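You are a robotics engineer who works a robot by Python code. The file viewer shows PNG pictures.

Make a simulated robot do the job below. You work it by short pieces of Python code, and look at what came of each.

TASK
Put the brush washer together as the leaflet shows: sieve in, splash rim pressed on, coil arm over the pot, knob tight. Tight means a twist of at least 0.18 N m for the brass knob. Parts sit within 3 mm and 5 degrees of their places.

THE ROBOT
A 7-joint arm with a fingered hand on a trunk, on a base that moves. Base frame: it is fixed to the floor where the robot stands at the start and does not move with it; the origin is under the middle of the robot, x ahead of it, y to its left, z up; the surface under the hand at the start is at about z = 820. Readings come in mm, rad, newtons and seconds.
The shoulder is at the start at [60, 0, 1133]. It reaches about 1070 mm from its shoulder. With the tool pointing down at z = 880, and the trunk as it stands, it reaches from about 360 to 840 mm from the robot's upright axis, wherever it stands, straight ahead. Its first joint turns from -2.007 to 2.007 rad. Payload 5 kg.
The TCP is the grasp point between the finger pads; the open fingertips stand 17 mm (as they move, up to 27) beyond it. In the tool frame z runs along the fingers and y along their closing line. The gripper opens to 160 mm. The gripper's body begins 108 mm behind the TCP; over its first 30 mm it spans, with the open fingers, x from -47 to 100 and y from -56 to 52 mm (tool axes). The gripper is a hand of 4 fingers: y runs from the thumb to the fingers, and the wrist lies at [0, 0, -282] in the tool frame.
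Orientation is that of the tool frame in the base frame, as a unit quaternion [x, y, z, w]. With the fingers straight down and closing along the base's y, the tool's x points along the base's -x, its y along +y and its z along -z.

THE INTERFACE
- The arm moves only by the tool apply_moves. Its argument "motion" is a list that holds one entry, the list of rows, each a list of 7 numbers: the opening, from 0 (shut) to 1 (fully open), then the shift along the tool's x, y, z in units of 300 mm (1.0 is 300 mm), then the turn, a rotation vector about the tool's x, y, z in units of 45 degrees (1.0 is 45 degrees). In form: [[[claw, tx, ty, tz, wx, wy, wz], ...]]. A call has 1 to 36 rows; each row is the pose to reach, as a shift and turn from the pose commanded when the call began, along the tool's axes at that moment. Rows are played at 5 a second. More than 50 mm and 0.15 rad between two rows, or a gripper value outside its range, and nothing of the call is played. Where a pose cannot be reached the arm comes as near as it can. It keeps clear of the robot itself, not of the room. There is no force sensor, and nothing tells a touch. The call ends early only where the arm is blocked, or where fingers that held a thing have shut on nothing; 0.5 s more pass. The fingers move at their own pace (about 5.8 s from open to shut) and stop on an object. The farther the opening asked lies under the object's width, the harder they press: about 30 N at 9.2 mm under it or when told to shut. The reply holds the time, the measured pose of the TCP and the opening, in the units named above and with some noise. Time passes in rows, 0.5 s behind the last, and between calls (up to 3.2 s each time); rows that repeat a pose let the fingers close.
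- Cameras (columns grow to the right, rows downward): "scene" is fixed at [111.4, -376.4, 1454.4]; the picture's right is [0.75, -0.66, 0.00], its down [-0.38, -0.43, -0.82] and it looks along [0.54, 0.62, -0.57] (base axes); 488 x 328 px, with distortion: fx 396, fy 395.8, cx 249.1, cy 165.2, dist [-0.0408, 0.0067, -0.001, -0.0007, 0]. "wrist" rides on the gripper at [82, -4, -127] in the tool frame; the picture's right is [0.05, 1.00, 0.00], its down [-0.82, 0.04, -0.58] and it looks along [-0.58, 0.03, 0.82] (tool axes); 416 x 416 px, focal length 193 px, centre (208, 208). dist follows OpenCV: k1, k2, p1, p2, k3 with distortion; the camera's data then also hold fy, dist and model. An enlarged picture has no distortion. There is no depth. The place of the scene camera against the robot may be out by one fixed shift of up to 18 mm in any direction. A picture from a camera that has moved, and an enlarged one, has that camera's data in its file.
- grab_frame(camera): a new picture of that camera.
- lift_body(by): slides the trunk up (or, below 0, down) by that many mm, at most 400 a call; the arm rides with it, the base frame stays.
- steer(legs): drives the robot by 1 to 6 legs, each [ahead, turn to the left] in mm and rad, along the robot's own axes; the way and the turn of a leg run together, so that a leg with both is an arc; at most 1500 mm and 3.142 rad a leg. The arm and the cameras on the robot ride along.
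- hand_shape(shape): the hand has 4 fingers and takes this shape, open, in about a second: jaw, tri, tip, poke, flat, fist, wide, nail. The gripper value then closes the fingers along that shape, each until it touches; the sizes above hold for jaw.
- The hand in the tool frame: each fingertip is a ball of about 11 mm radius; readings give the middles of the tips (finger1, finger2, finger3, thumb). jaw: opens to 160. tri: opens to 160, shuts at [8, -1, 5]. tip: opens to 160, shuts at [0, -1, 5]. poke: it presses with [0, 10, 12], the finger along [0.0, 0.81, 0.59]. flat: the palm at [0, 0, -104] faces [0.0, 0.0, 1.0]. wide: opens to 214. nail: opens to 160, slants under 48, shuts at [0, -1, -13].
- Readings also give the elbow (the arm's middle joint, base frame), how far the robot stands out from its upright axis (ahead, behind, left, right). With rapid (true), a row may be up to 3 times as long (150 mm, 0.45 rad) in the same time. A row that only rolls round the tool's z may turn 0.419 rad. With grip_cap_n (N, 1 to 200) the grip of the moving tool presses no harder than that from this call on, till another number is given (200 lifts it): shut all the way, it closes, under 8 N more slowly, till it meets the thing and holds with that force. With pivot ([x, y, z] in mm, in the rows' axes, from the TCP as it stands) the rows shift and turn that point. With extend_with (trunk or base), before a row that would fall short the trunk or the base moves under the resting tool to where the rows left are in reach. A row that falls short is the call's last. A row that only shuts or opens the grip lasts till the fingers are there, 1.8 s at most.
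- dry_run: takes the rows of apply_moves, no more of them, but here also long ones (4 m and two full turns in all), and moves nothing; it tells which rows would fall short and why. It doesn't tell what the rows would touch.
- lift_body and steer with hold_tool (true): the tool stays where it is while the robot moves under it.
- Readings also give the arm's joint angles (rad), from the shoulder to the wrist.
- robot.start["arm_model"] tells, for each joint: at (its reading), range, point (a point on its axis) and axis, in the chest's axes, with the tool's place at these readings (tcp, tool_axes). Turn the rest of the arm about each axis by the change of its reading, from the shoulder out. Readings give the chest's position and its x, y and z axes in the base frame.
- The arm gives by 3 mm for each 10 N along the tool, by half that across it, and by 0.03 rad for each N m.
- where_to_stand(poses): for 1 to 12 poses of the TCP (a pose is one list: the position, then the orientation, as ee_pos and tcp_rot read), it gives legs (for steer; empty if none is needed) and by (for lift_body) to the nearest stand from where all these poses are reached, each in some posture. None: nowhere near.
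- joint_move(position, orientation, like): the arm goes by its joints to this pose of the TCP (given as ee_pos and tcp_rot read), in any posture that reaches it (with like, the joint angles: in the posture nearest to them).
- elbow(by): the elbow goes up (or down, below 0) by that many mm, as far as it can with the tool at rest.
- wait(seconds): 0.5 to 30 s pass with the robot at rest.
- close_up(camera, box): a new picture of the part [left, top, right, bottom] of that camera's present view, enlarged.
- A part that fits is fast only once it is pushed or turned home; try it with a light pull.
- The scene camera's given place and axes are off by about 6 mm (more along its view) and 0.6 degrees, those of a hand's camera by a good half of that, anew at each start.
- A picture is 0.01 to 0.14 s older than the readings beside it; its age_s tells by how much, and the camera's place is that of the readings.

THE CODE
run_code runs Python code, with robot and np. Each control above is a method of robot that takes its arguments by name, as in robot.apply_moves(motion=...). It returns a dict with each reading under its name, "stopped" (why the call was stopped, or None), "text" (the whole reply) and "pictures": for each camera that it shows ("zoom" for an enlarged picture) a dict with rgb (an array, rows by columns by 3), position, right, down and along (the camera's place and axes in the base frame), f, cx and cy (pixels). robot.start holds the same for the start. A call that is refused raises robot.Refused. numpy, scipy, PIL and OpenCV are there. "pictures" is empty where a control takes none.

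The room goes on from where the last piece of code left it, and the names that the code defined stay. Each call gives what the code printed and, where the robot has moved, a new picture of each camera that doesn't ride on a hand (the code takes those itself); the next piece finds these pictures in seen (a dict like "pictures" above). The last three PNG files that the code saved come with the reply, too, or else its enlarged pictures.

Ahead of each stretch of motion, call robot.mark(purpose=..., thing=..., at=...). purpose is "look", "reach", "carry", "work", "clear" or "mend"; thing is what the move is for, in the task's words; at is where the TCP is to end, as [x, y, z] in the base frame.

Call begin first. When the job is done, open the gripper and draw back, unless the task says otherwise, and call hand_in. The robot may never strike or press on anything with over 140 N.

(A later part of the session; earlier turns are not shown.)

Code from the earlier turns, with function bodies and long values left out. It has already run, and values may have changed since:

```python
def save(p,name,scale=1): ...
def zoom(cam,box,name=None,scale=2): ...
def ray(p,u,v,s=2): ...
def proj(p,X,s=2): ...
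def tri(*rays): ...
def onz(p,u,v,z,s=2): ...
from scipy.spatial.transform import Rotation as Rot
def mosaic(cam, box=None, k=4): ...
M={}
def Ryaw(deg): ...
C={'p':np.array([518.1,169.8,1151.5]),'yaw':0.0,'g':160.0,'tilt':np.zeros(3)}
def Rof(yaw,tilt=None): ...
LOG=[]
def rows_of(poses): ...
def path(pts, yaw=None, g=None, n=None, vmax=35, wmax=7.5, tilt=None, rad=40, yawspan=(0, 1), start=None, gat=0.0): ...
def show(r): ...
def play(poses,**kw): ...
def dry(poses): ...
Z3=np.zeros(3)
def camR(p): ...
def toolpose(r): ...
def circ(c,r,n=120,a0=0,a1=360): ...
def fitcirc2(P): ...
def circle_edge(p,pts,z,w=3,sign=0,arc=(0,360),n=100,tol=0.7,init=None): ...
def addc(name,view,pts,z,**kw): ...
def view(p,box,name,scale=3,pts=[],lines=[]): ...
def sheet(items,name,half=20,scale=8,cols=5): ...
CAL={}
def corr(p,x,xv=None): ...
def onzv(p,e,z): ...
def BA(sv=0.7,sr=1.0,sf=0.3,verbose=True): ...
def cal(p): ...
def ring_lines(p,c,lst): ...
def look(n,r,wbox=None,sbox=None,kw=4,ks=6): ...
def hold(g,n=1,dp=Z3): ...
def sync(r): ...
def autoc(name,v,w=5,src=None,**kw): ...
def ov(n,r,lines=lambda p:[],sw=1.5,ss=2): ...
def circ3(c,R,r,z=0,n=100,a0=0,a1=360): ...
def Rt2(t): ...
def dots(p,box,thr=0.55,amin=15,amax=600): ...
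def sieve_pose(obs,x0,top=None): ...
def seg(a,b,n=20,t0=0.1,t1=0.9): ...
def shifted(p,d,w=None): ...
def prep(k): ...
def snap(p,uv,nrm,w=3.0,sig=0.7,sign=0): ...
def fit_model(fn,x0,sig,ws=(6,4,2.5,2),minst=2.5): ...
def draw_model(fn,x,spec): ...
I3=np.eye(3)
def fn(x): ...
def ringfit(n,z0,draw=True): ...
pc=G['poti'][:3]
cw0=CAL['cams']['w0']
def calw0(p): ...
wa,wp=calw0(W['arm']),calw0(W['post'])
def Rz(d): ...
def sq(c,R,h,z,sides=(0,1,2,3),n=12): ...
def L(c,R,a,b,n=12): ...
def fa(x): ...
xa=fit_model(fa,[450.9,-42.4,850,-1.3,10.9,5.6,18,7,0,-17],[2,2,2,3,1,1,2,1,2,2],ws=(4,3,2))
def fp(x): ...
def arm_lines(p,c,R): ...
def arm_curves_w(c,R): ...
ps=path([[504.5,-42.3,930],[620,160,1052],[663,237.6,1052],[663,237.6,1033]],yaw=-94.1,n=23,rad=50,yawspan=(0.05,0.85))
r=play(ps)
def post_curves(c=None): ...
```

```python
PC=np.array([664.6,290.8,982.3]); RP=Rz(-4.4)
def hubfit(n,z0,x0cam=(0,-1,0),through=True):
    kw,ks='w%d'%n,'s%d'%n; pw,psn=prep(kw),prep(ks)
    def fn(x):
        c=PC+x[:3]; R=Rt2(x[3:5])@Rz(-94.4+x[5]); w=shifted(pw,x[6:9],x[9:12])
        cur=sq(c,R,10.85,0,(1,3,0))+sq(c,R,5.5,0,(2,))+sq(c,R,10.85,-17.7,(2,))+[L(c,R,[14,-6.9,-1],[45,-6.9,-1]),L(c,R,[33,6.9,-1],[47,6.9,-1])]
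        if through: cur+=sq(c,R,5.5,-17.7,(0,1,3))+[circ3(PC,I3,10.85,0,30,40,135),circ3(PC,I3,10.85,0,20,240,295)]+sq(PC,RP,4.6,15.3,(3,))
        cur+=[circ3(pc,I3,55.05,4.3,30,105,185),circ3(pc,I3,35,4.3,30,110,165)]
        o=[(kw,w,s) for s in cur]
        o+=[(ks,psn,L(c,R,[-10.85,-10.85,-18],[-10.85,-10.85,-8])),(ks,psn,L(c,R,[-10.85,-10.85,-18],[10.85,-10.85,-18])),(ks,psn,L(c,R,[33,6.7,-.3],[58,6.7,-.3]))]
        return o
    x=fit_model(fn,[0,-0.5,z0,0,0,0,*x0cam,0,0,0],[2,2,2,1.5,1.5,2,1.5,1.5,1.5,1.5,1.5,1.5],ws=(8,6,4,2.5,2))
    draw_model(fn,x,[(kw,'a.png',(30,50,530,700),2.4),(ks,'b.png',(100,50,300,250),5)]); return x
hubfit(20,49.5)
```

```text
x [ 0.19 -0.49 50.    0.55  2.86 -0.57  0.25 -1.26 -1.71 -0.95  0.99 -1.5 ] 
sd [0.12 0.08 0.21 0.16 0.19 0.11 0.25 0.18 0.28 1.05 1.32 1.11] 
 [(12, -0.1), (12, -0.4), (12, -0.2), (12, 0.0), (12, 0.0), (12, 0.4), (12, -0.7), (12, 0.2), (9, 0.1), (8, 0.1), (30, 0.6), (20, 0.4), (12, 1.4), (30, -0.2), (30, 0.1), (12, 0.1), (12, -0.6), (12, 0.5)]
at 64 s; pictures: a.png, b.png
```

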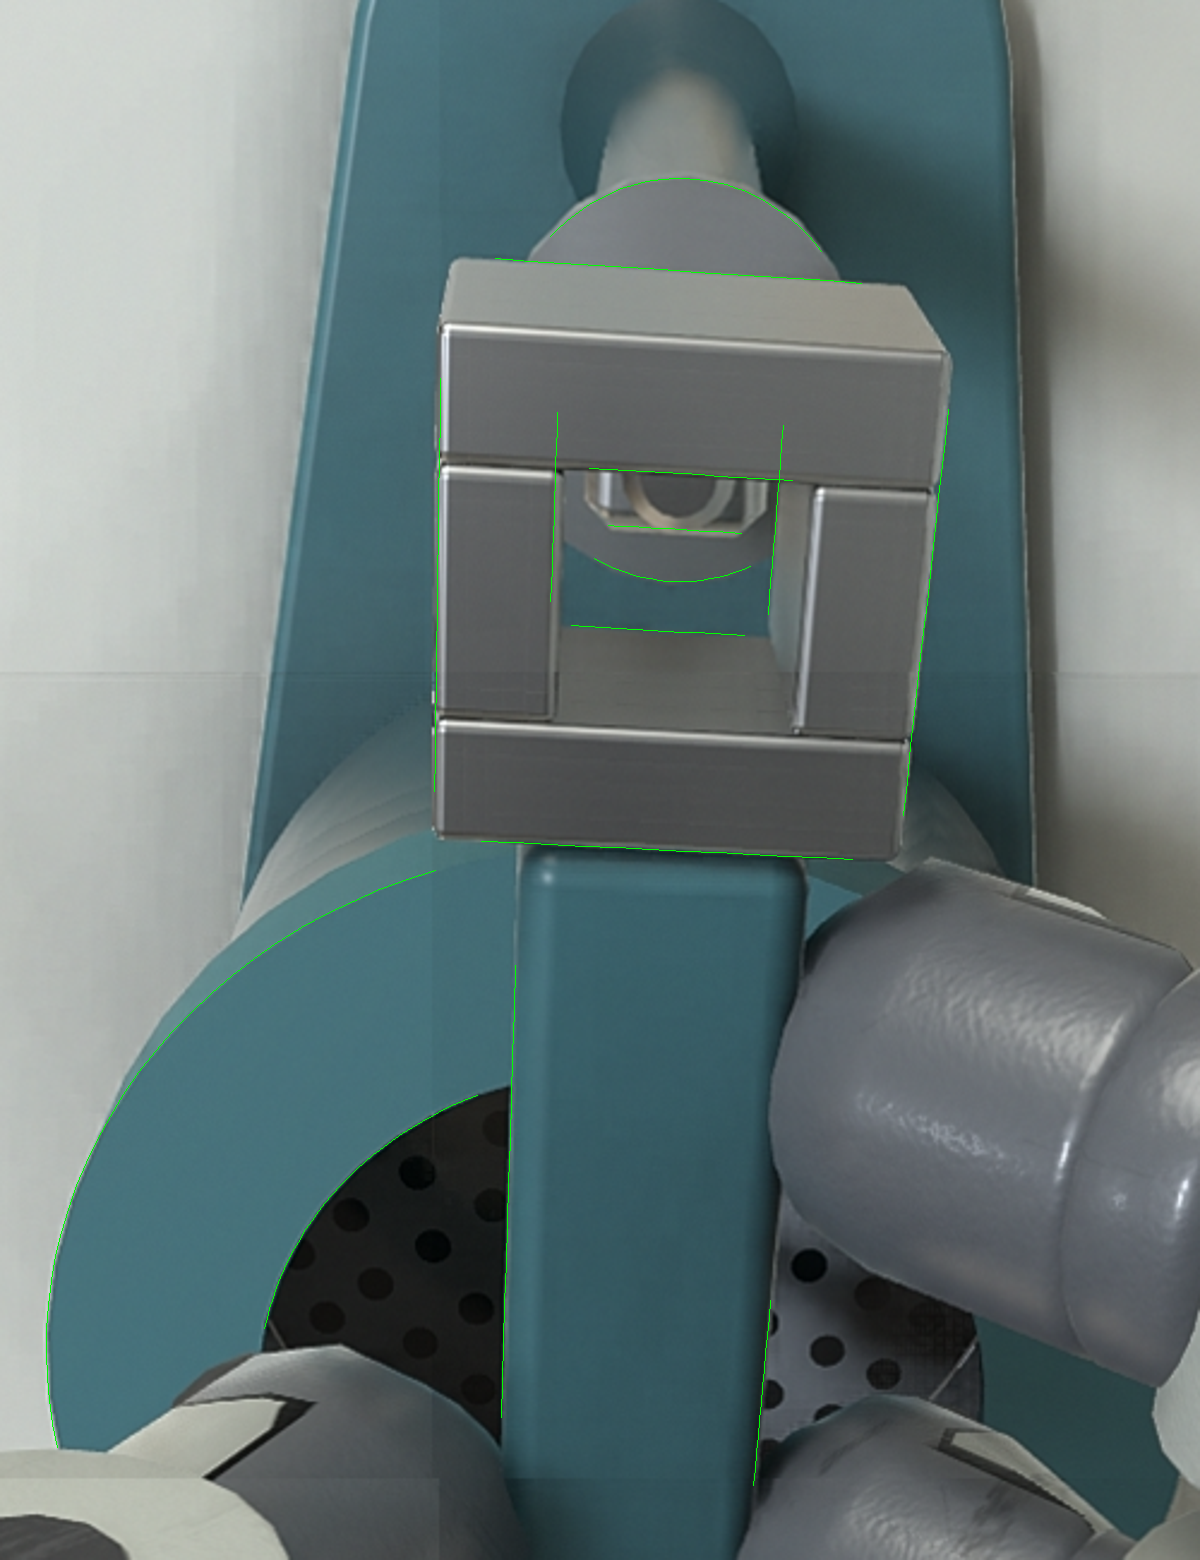

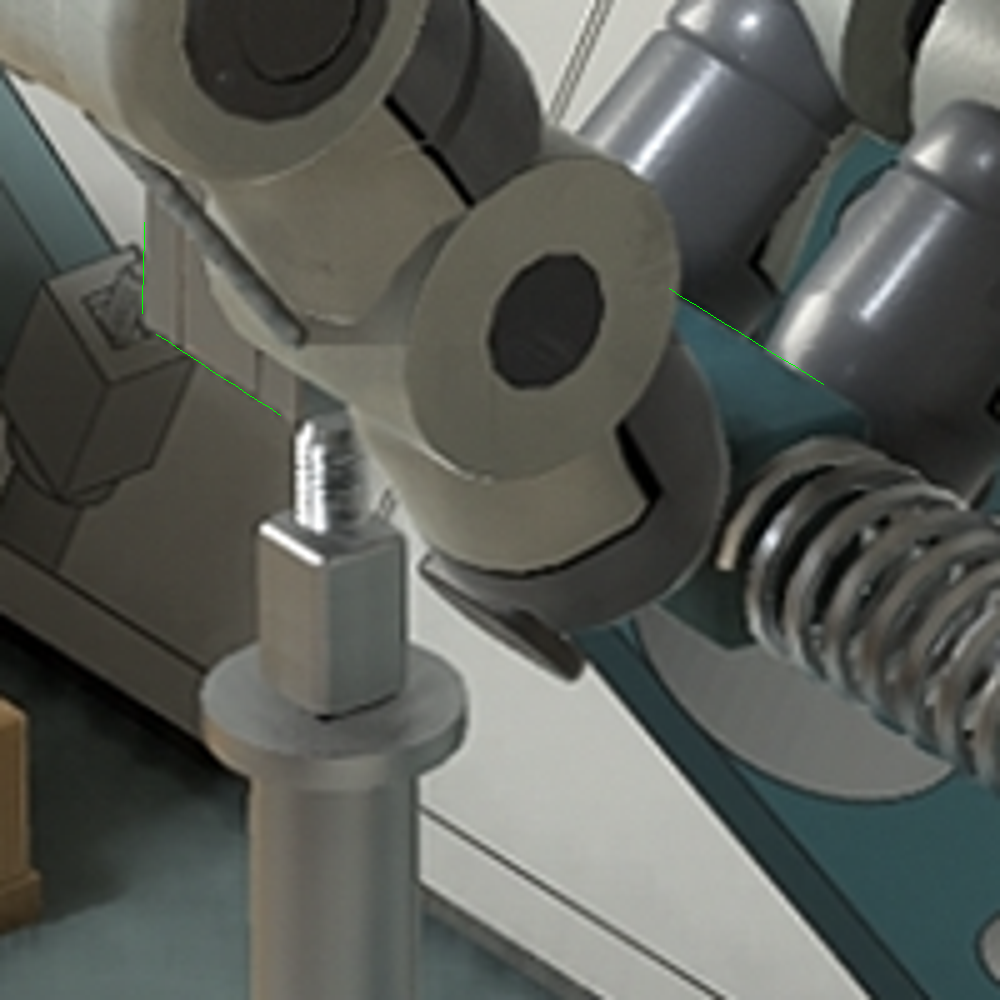

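```python
def about(point,target,dtilt=(0,0),dyaw=0):
    # new TCP pose that takes a held point to target, with an extra turn about it
    tilt=C['tilt']+np.radians([dtilt[0],dtilt[1],0]); yaw=C['yaw']+dyaw
    dR=Rof(yaw,tilt)@Rof(C['yaw'],C['tilt']).T
    return np.asarray(target)+dR@(C['p']-point),yaw,tilt
p,yaw,tilt=about(PC+[0.19,-0.49,50],PC+[0,0,36],(-0.5,-2.8),0.57); print(p,yaw,tilt)
r=play(path([p],yaw=yaw,tilt=tilt,n=5))
look(21,r,[156,80,260,260],[215,85,296,160],kw=6)
xh=hubfit(21,36,(0,0,0))
```

```text
[ 663.29  238.08 1019.4 ] -93.53 [-0.01 -0.05  0.  ]
stopped None t 65.7 ee [662.9, 238.1, 1020.3] cmd [ 663.29  238.08 1019.4 ] yaw -93.53 roterr deg [ 0.1   0.22 -0.03] grip 10.5 
 tips [[29.6, 14.2, 5.7], [-0.2, 14.3, 5.4], [-30.4, 14.8, 6.7], [0.1, -19.2, 3.9]] 
 q [-0.415, 0.632, -0.049, 1.347, -0.363, 1.323, 0.068] chest [0.1, 0.2, 1133.3]
cam in tool [  81.16   -3.08 -128.52]
x [ 0.5  -0.69 35.84  0.23  0.15 -0.26 -0.94 -1.68 -1.78 -0.31  1.24 -2.49] 
sd [0.09 0.07 0.19 0.16 0.19 0.11 0.24 0.17 0.26 1.03 1.41 1.09] 
 [(12, -0.2), (12, -0.3), (12, -0.0), (12, 0.1), (12, -0.0), (12, 0.4), (12, -0.5), (12, 0.3), (9, 0.1), (8, 0.1), (29, 0.2), (20, -0.0), (12, 1.8), (28, -0.1), (30, -0.0), (12, -0.0), (12, -0.3), (12, 0.4)]
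at 66 s; pictures: scene, a.png, b.png
```

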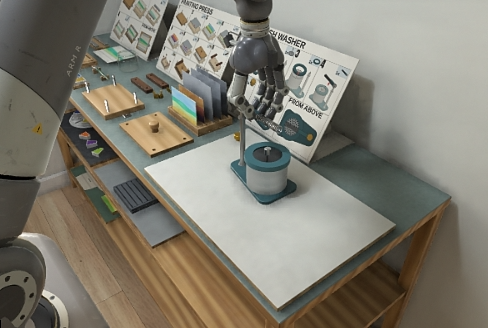

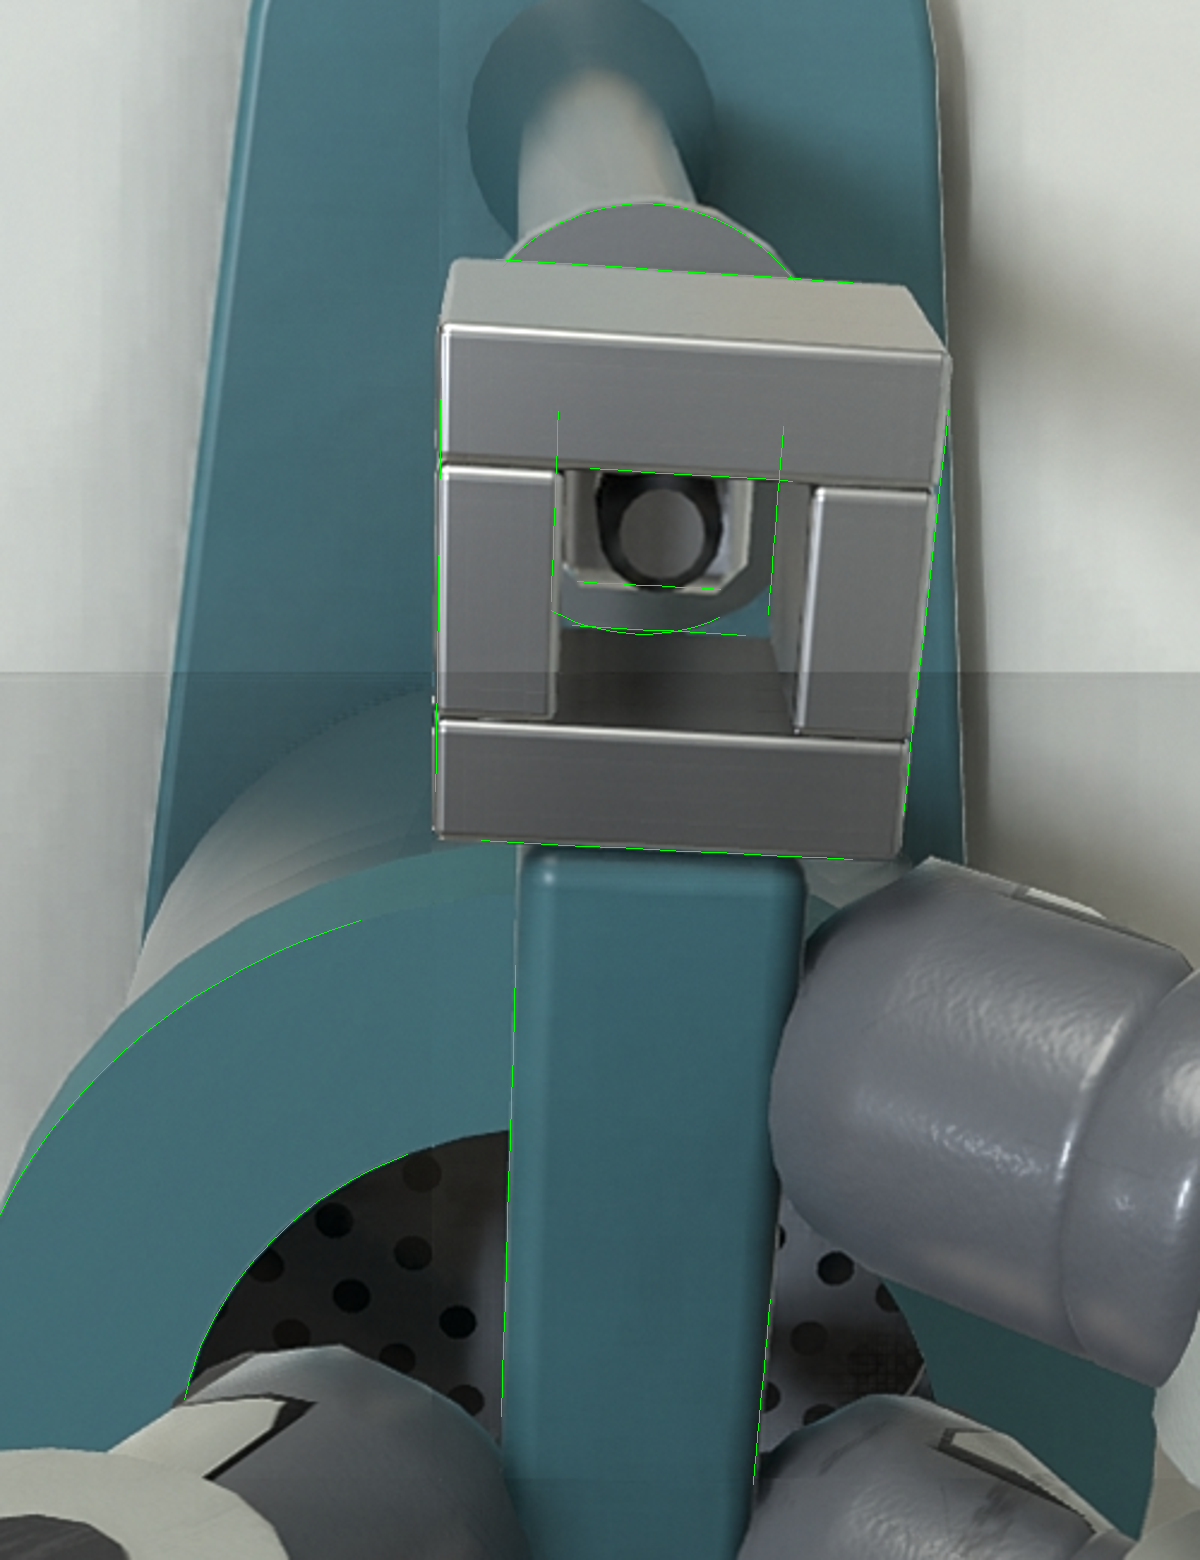

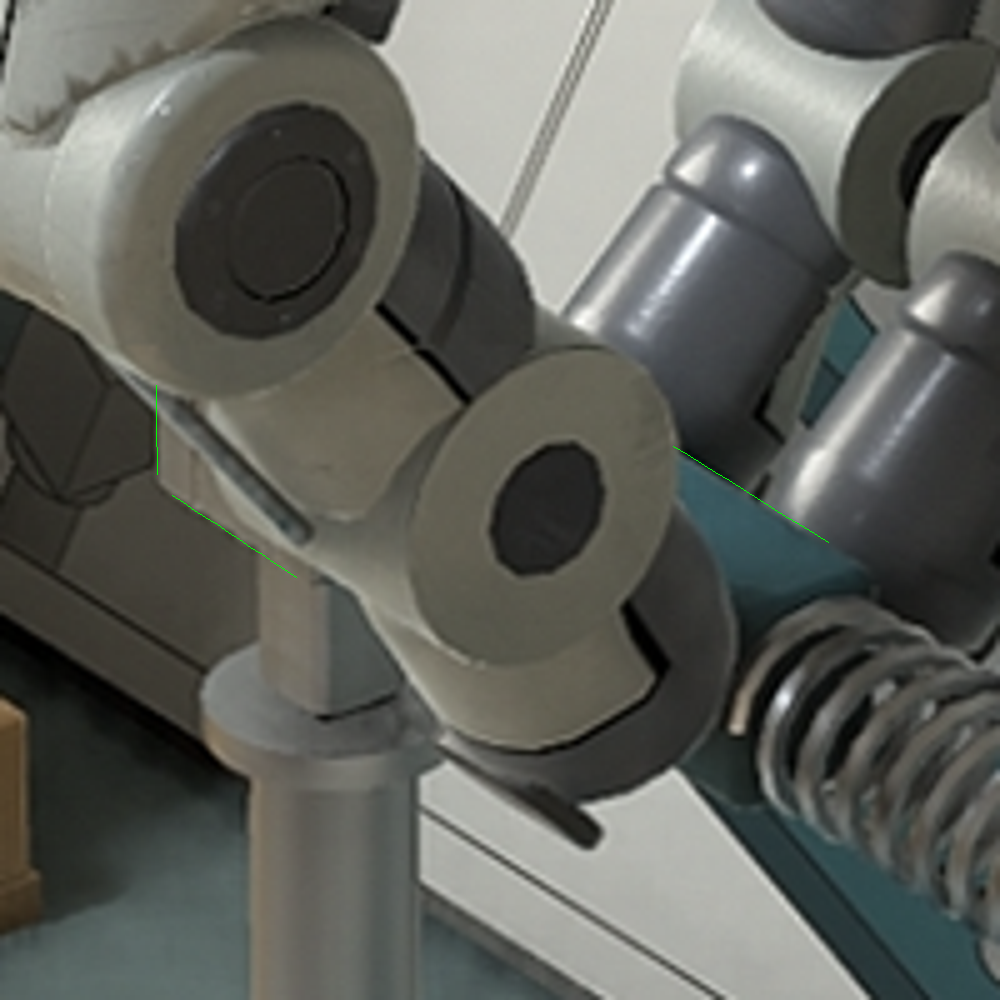

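```python
p0=C['p']+[-0.45,0.65,0]
robot.mark(purpose='carry',thing='coil arm',at=(p0+[0,0,-18.3]).tolist())
a=[(p0+[0,0,-0.7],C['yaw'],0,C['tilt'])]
r=play(a+path([p0+[0,0,-18.3]],n=7,start=a[-1]))
look(22,r,[156,80,260,260],[215,85,296,160],kw=6)
xh=hubfit(22,18,(0,0,0),through=False)
```

```text
stopped None t 67.3 ee [663.3, 238.3, 1001.2] cmd [ 662.84  238.73 1001.1 ] yaw -93.53 roterr deg [ 0.26  0.21 -0.03] grip 9.3 
 tips [[29.5, 14.4, 6.5], [0.3, 14.2, 6.1], [-30.4, 14.8, 6.7], [0.3, -17.8, 3.0]] 
 q [-0.415, 0.648, -0.045, 1.37, -0.347, 1.276, 0.086] chest [0.1, 0.1, 1133.3]
cam in tool [  81.3    -5.08 -128.48]
x [ 0.41  0.18 18.3   1.45  0.55 -0.03 -0.26 -0.81 -0.35  0.39  0.18 -0.68] 
sd [0.19 0.18 0.2  0.2  0.85 0.11 0.32 0.34 0.3  1.41 1.43 1.37] 
 [(12, 0.1), (12, -0.0), (12, -0.1), (12, -0.1), (10, -0.1), (12, 0.2), (12, -0.1), (22, -0.0), (21, -0.1), (12, 0.2), (12, -0.3), (12, 0.3)]
at 67 s; pictures: scene, a.png, b.png
```

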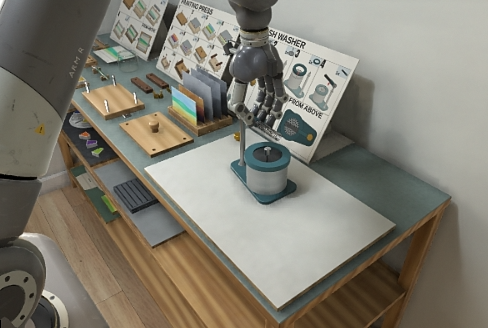

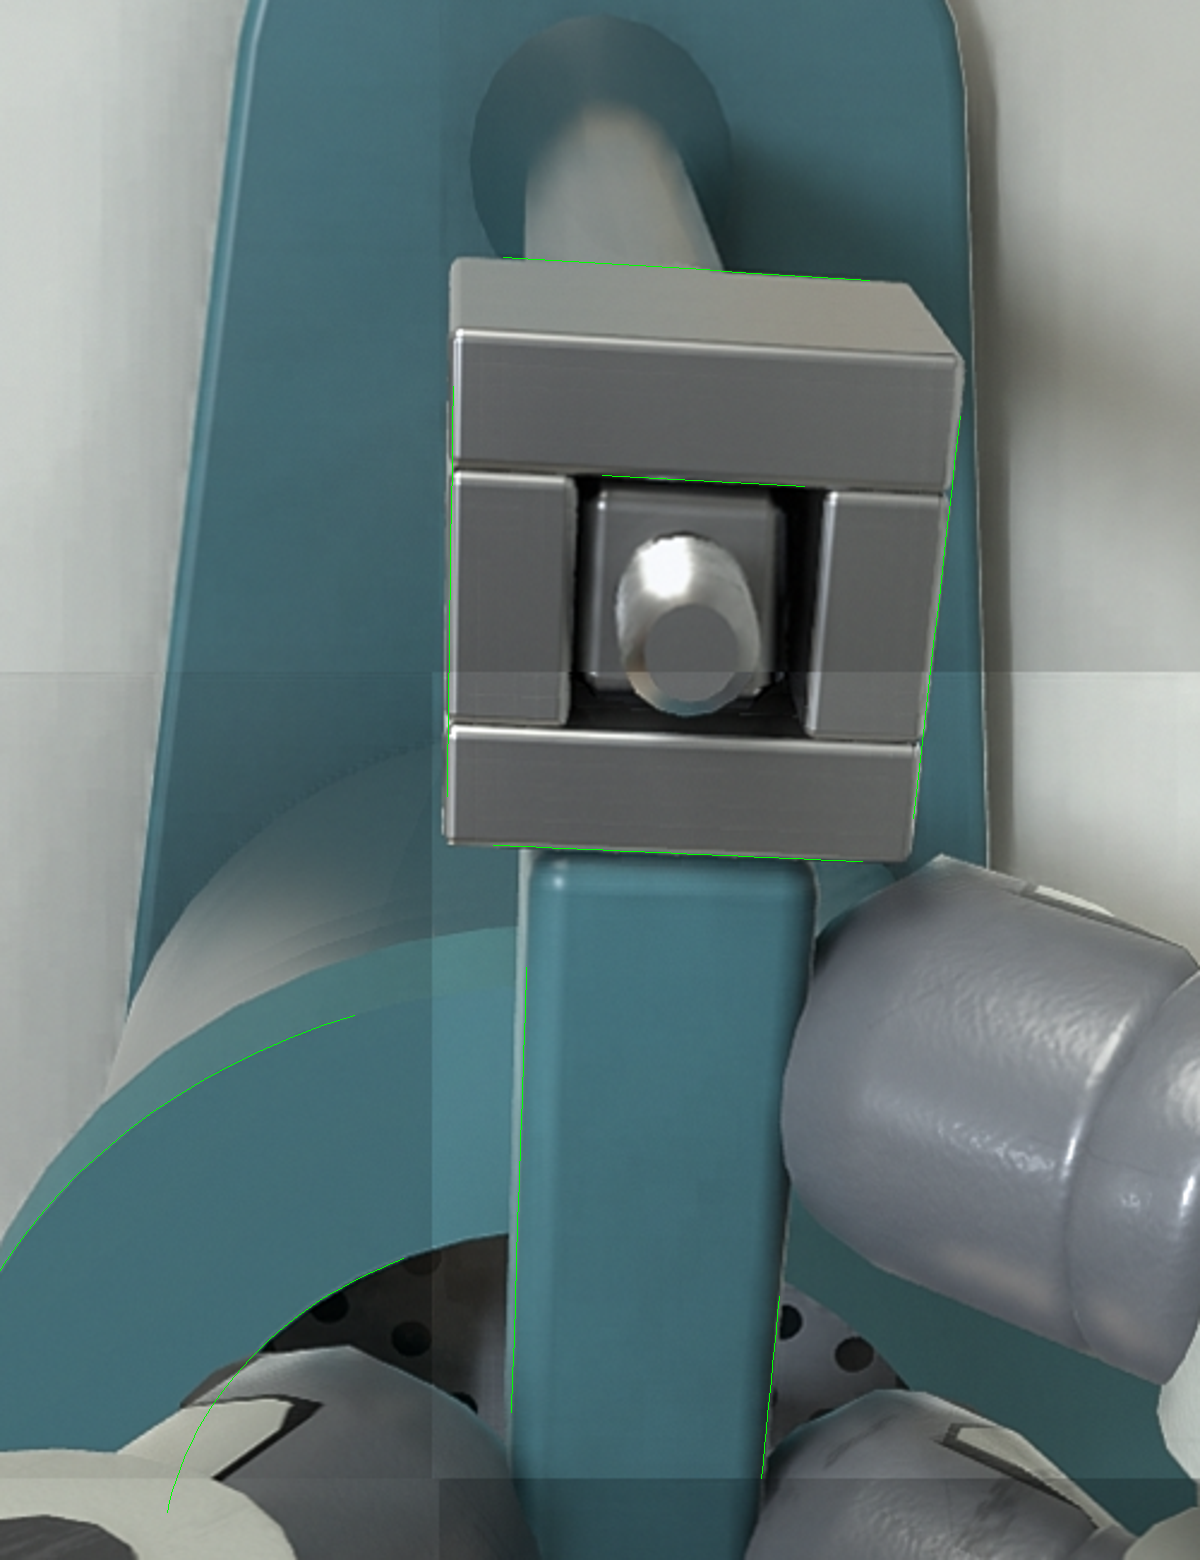

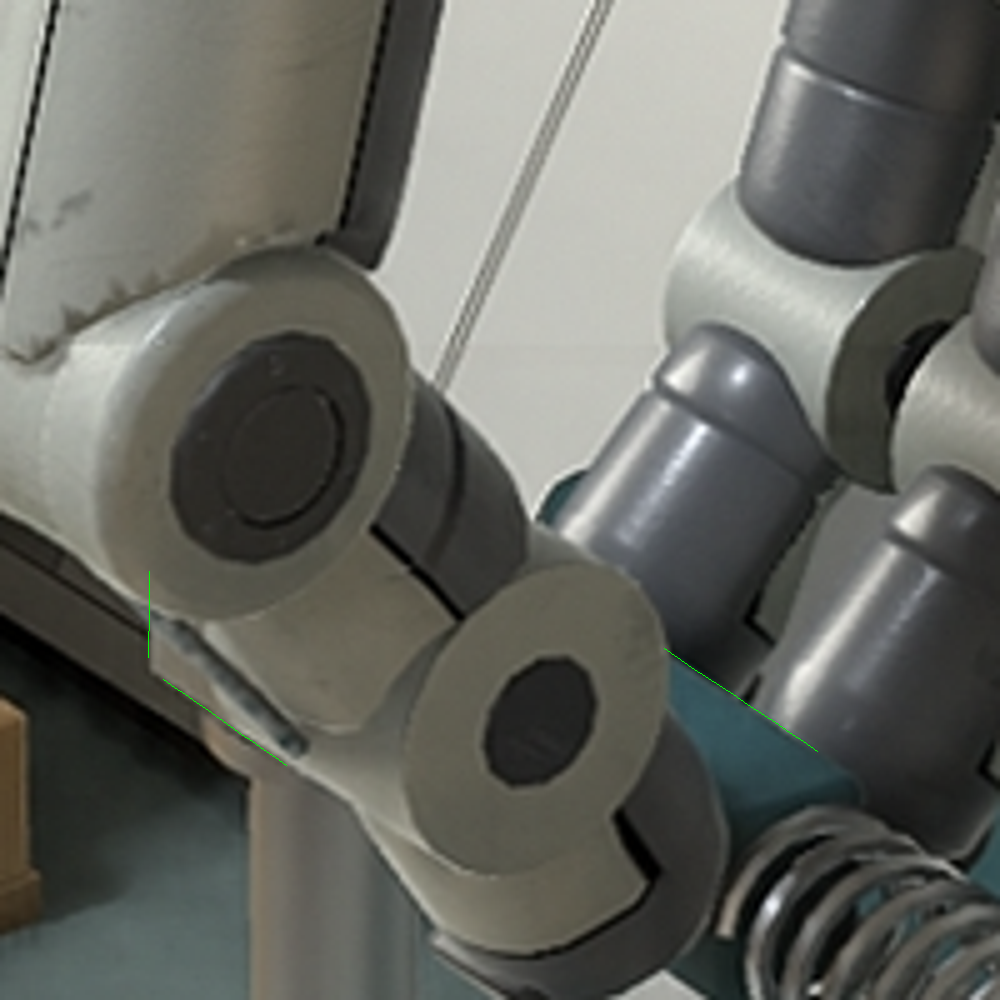

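```python
robot.mark(purpose='clear',thing='coil arm',at=[663,239,1055])
r=play(hold(30,1)+path([[663,239,1055]],g=37,tilt=Z3,n=5,yawspan=(0.4,1)))
look(23,r,[104,60,312,268],[215,85,296,160],kw=4)
q=lambda yaw:Rot.from_matrix(Ryaw(yaw)).as_quat().tolist()
print(robot.where_to_stand(poses=[[742,402,852]+q(80),[742,402,1060]+q(80),[664.6,290.8,1060]+q(80),[664.6,290.8,1020]+q(-100),[664.6,290.8,1020]+q(-240)])['text'])
cs0=CAL['cams']['s0']
print('base front',onz(cw0,730,138,30,1),onz(cw0,730,138,200,1),'rack',onz(cs0,690,678,819.5,1),onz(cs0,858,614,819.5,1),'table front',onz(cs0,1088,1597,819.5,1),onz(cs0,300,785,819.5,1))
ov(23,r,lambda p:arm_lines(p,PC+[0,0,18],Rz(-94.4)),sw=1.2,ss=3)
```

```text
stopped None t 69.8 ee [662.6, 239.4, 1055.0] cmd [ 663.  239. 1055.] yaw -93.53 roterr deg [-0.08 -0.08 -0.2 ] grip 35.6 
 tips [[29.7, 28.5, 6.8], [0.0, 28.8, 5.8], [-30.0, 29.6, 5.3], [0.3, -30.8, 3.6]] 
 q [-0.408, 0.637, -0.049, 1.246, -0.407, 1.494, -0.007] chest [0.3, 0.1, 1133.2]
cam in tool [  81.13   -3.91 -127.92]
legs: [[0.0, 1.326], [309.2, 0.0], [0.0, -1.326]]
by: 100.0
base front [292.99  37.09  30.  ] [312.06  54.58 200.  ] rack [676.08 516.36 819.5 ] [807.14 511.54 819.5 ] table front [417.99 -98.79 819.5 ] [438.09 564.1  819.5 ]
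[[ 692.98  267.17 1048.2 ]
 [ 691.35  237.52 1049.24]
 [ 690.19  207.53 1049.78]
 [ 631.89  241.7  1051.35]]
at 70 s; pictures: scene, a.png, b.png
```

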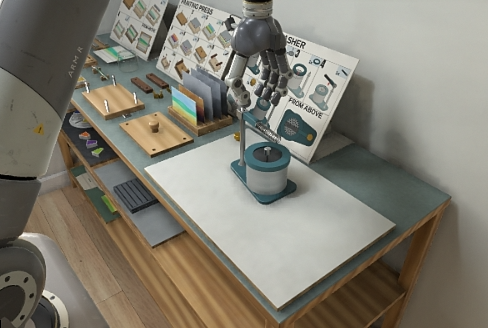

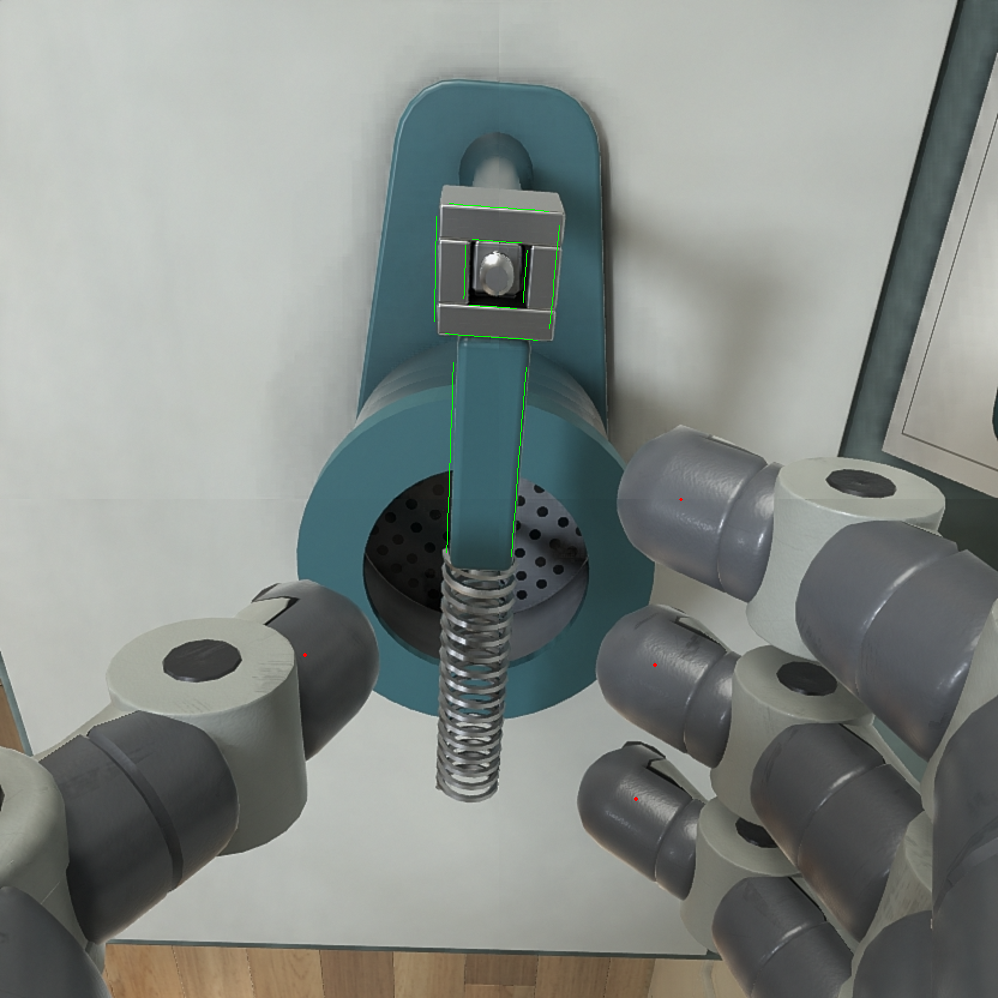

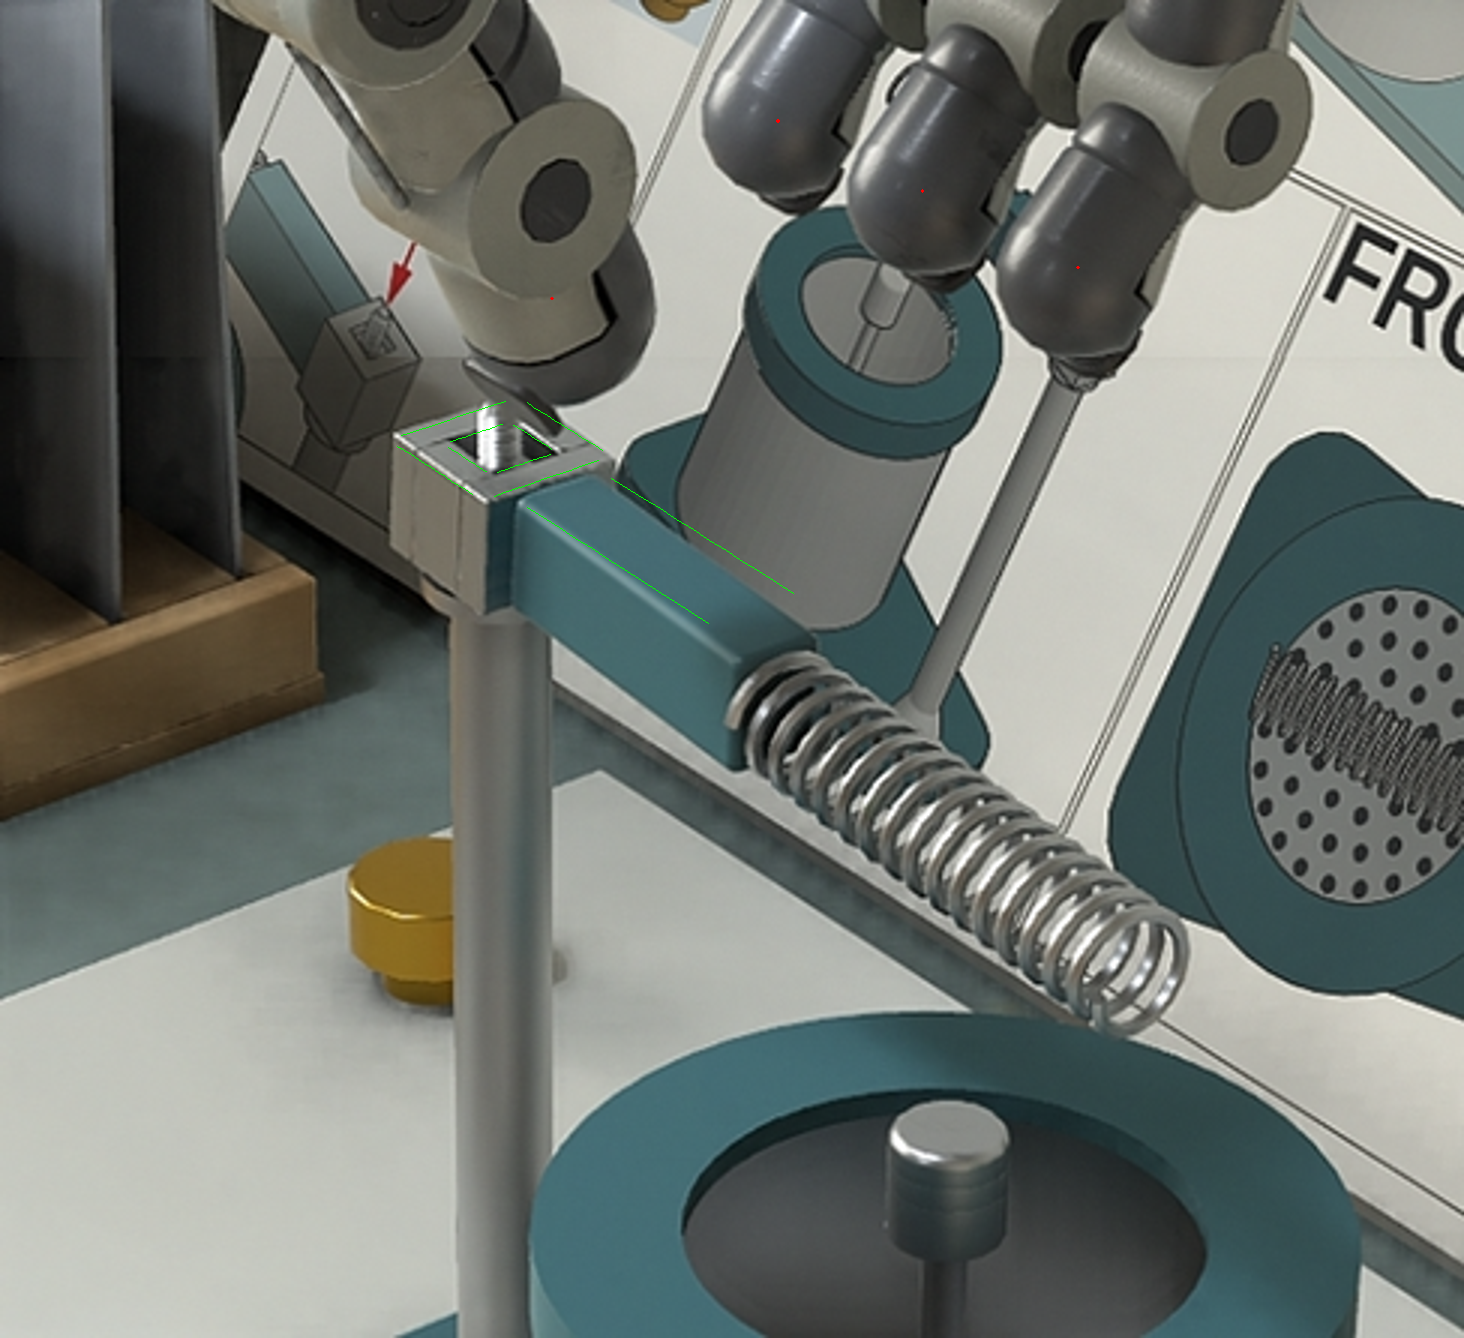

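```python
robot.mark(purpose='reach',thing='brass knob',at=[742,402,853])
r0=LOG[-1]
r=robot.steer(legs=[[70,0]]); LOG.append(r); print(r['text'])
```

```text
time: 70.8
ee_pos: [732.7, 241.4, 1055.5]
tcp_rot: [0.73, 0.684, 0.001, 0.002]
grip_width: 35.6
shape: jaw
fingertips: [[29.7, 28.5, 6.8], [0.0, 28.8, 5.8], [-30.0, 29.6, 5.3], [0.3, -30.8, 3.6]]
joint angles: [-0.408, 0.639, -0.047, 1.244, -0.407, 1.496, -0.009]
elbow: [374.0, 99.6, 1418.9]
trunk travel left (down, up): [-742.0, 248.0]
robot x, y, heading: [70.2, 3.0, -0.0]
stands out: [740.0, 302.0, 347.0, 345.0]
chest position: [70.0, 0.3, 1133.0]
chest axes: [[1.0, 0.0, 0.0011], [0.0, 1.0, -0.0001], [-0.0011, 0.0001, 1.0]]
at 71 s; pictures: scene
```

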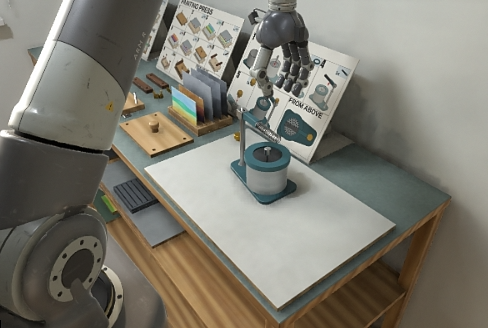

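```python
C['p']=C['p']+[69.7,0.2,0]
M['sK']=mosaic('scene',[205,68,286,150],6); sK=prep('sK')
view(M['sK'],(80,0,400,480),'a.png',3)
def fk(x):
    c=np.array([x[0],x[1],831.85]); H,r,h1,r2=x[2:6]
    return [('sK',sK,circ3(c,I3,r-.3,H-.3,30,35,135)),('sK',sK,circ3(c,I3,r-.3,h1+.3,30,145,245)),('sK',sK,circ3(c,I3,r2,0,20,150,250)),('wp',wp,circ3(c,I3,r-.3,H-.3,40,-45,120)),('wp',wp,circ3(c,I3,r-.3,h1+.3,40,135,300))]
xk=fit_model(fk,[741.8,401.9,21.3,11,8,7],[2,2,2,2,2,2],ws=(6,4,3,2))
draw_model(fk,xk,[('sK','b.png',(150,350,260,460),7),('wp','c.png',(250,200,360,310),7)])
ps=path([[742,402,1048],[742,402,882]],yaw=76,n=32,rad=45,yawspan=(0,0.95))
dry(ps)
```

```text
x [743.09 402.71  20.25  13.46   7.9    7.56] 
sd [0.23 0.2  0.3  0.14 0.3  0.3 ] 
 [(30, 0.0), (30, 0.1), (20, -0.0), (40, -0.0), (40, -0.1)]
every row is in reach
fingertips at the last pose, as now bent (base frame): [[708.0, 380.0, 875.0], [716.0, 409.0, 876.0], [723.0, 438.0, 876.0], [774.0, 395.0, 878.0]]
at 71 s; pictures: scene, a.png, b.png, c.png
```

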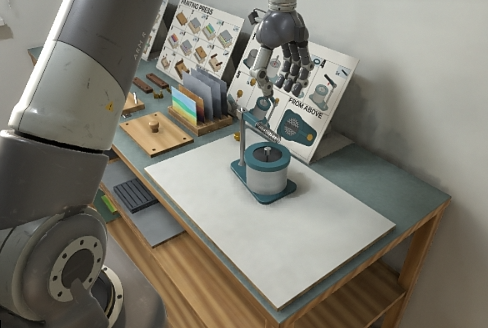

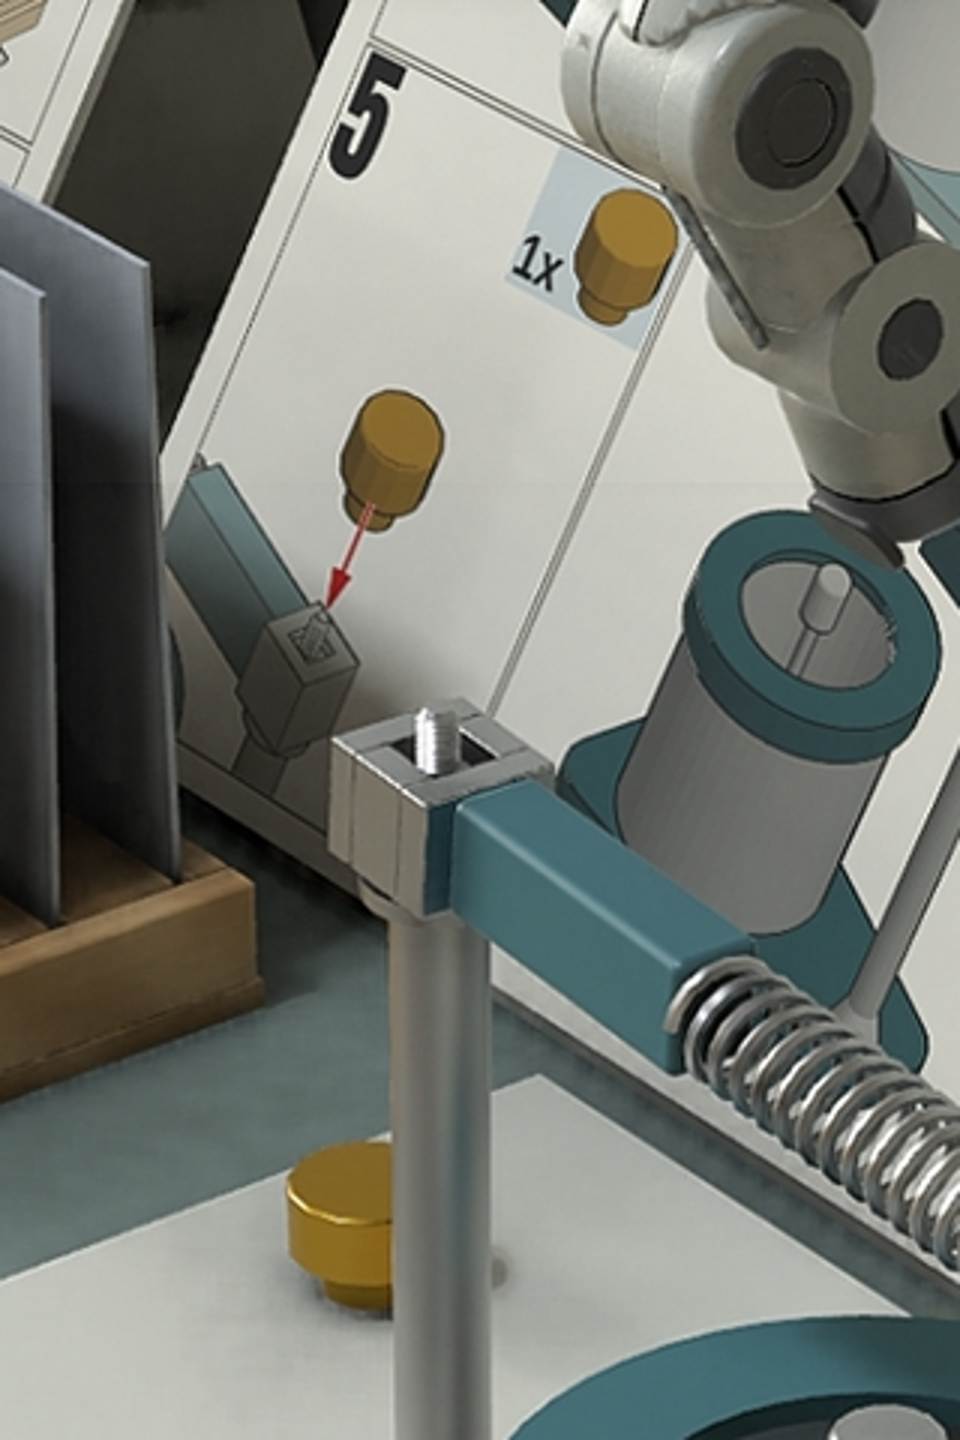

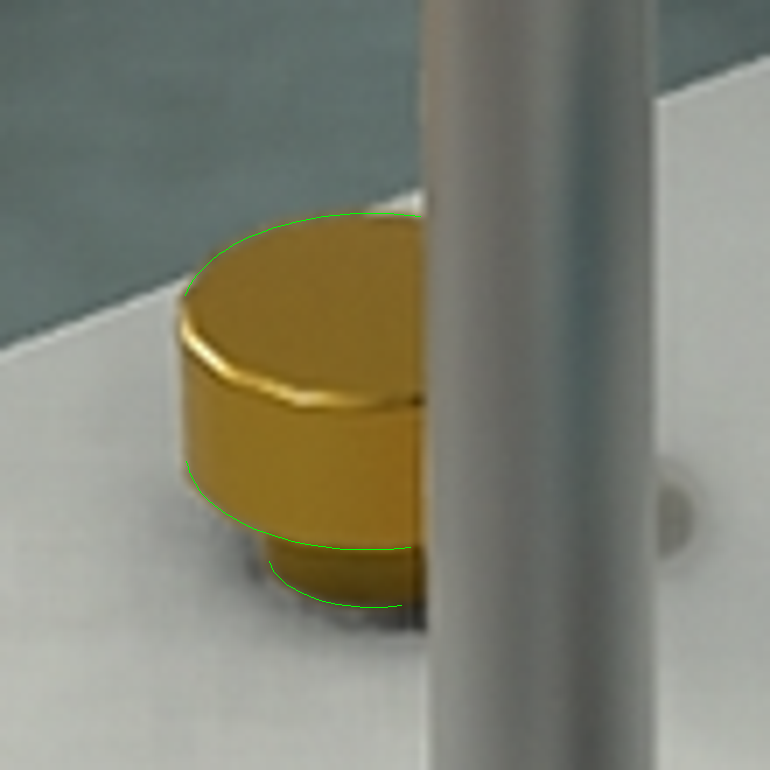

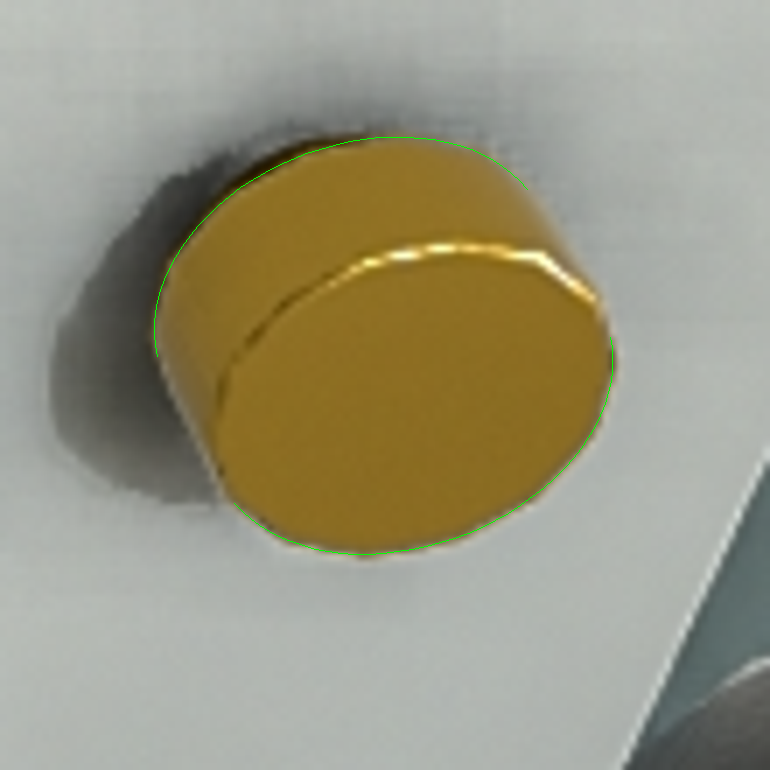

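```python
robot.mark(purpose='reach',thing='brass knob',at=[743,402.6,851.5])
r=play(path([[743,402.6,1048],[743,402.6,882]],yaw=76,g=44,n=32,rad=45,yawspan=(0,0.95)))
look(24,r,[104,60,312,268],[205,90,286,150],kw=4)
ov(24,r,lambda p:ring_lines(p,xk,[(852,13.3)]),sw=1.4,ss=3)
```

```text
stopped None t 77.3 ee [745.3, 401.5, 883.5] cmd [743.  402.6 882. ] yaw 76.0 roterr deg [-0.04 -0.32 -0.22] grip 42.8 
 tips [[29.9, 33.2, 6.9], [-0.3, 33.9, 6.6], [-30.1, 32.8, 5.6], [-0.2, -35.3, 3.9]] 
 q [-0.394, 1.096, 0.426, 0.923, -0.812, 1.403, -2.534] chest [71.4, -0.6, 1133.4]
cam in tool [  81.73   -5.15 -127.53]
[[705.81 380.67 876.39]
 [712.55 410.11 876.71]
 [720.93 438.73 877.74]
 [779.59 393.02 879.8 ]]
at 77 s; pictures: scene, a.png, b.png
```

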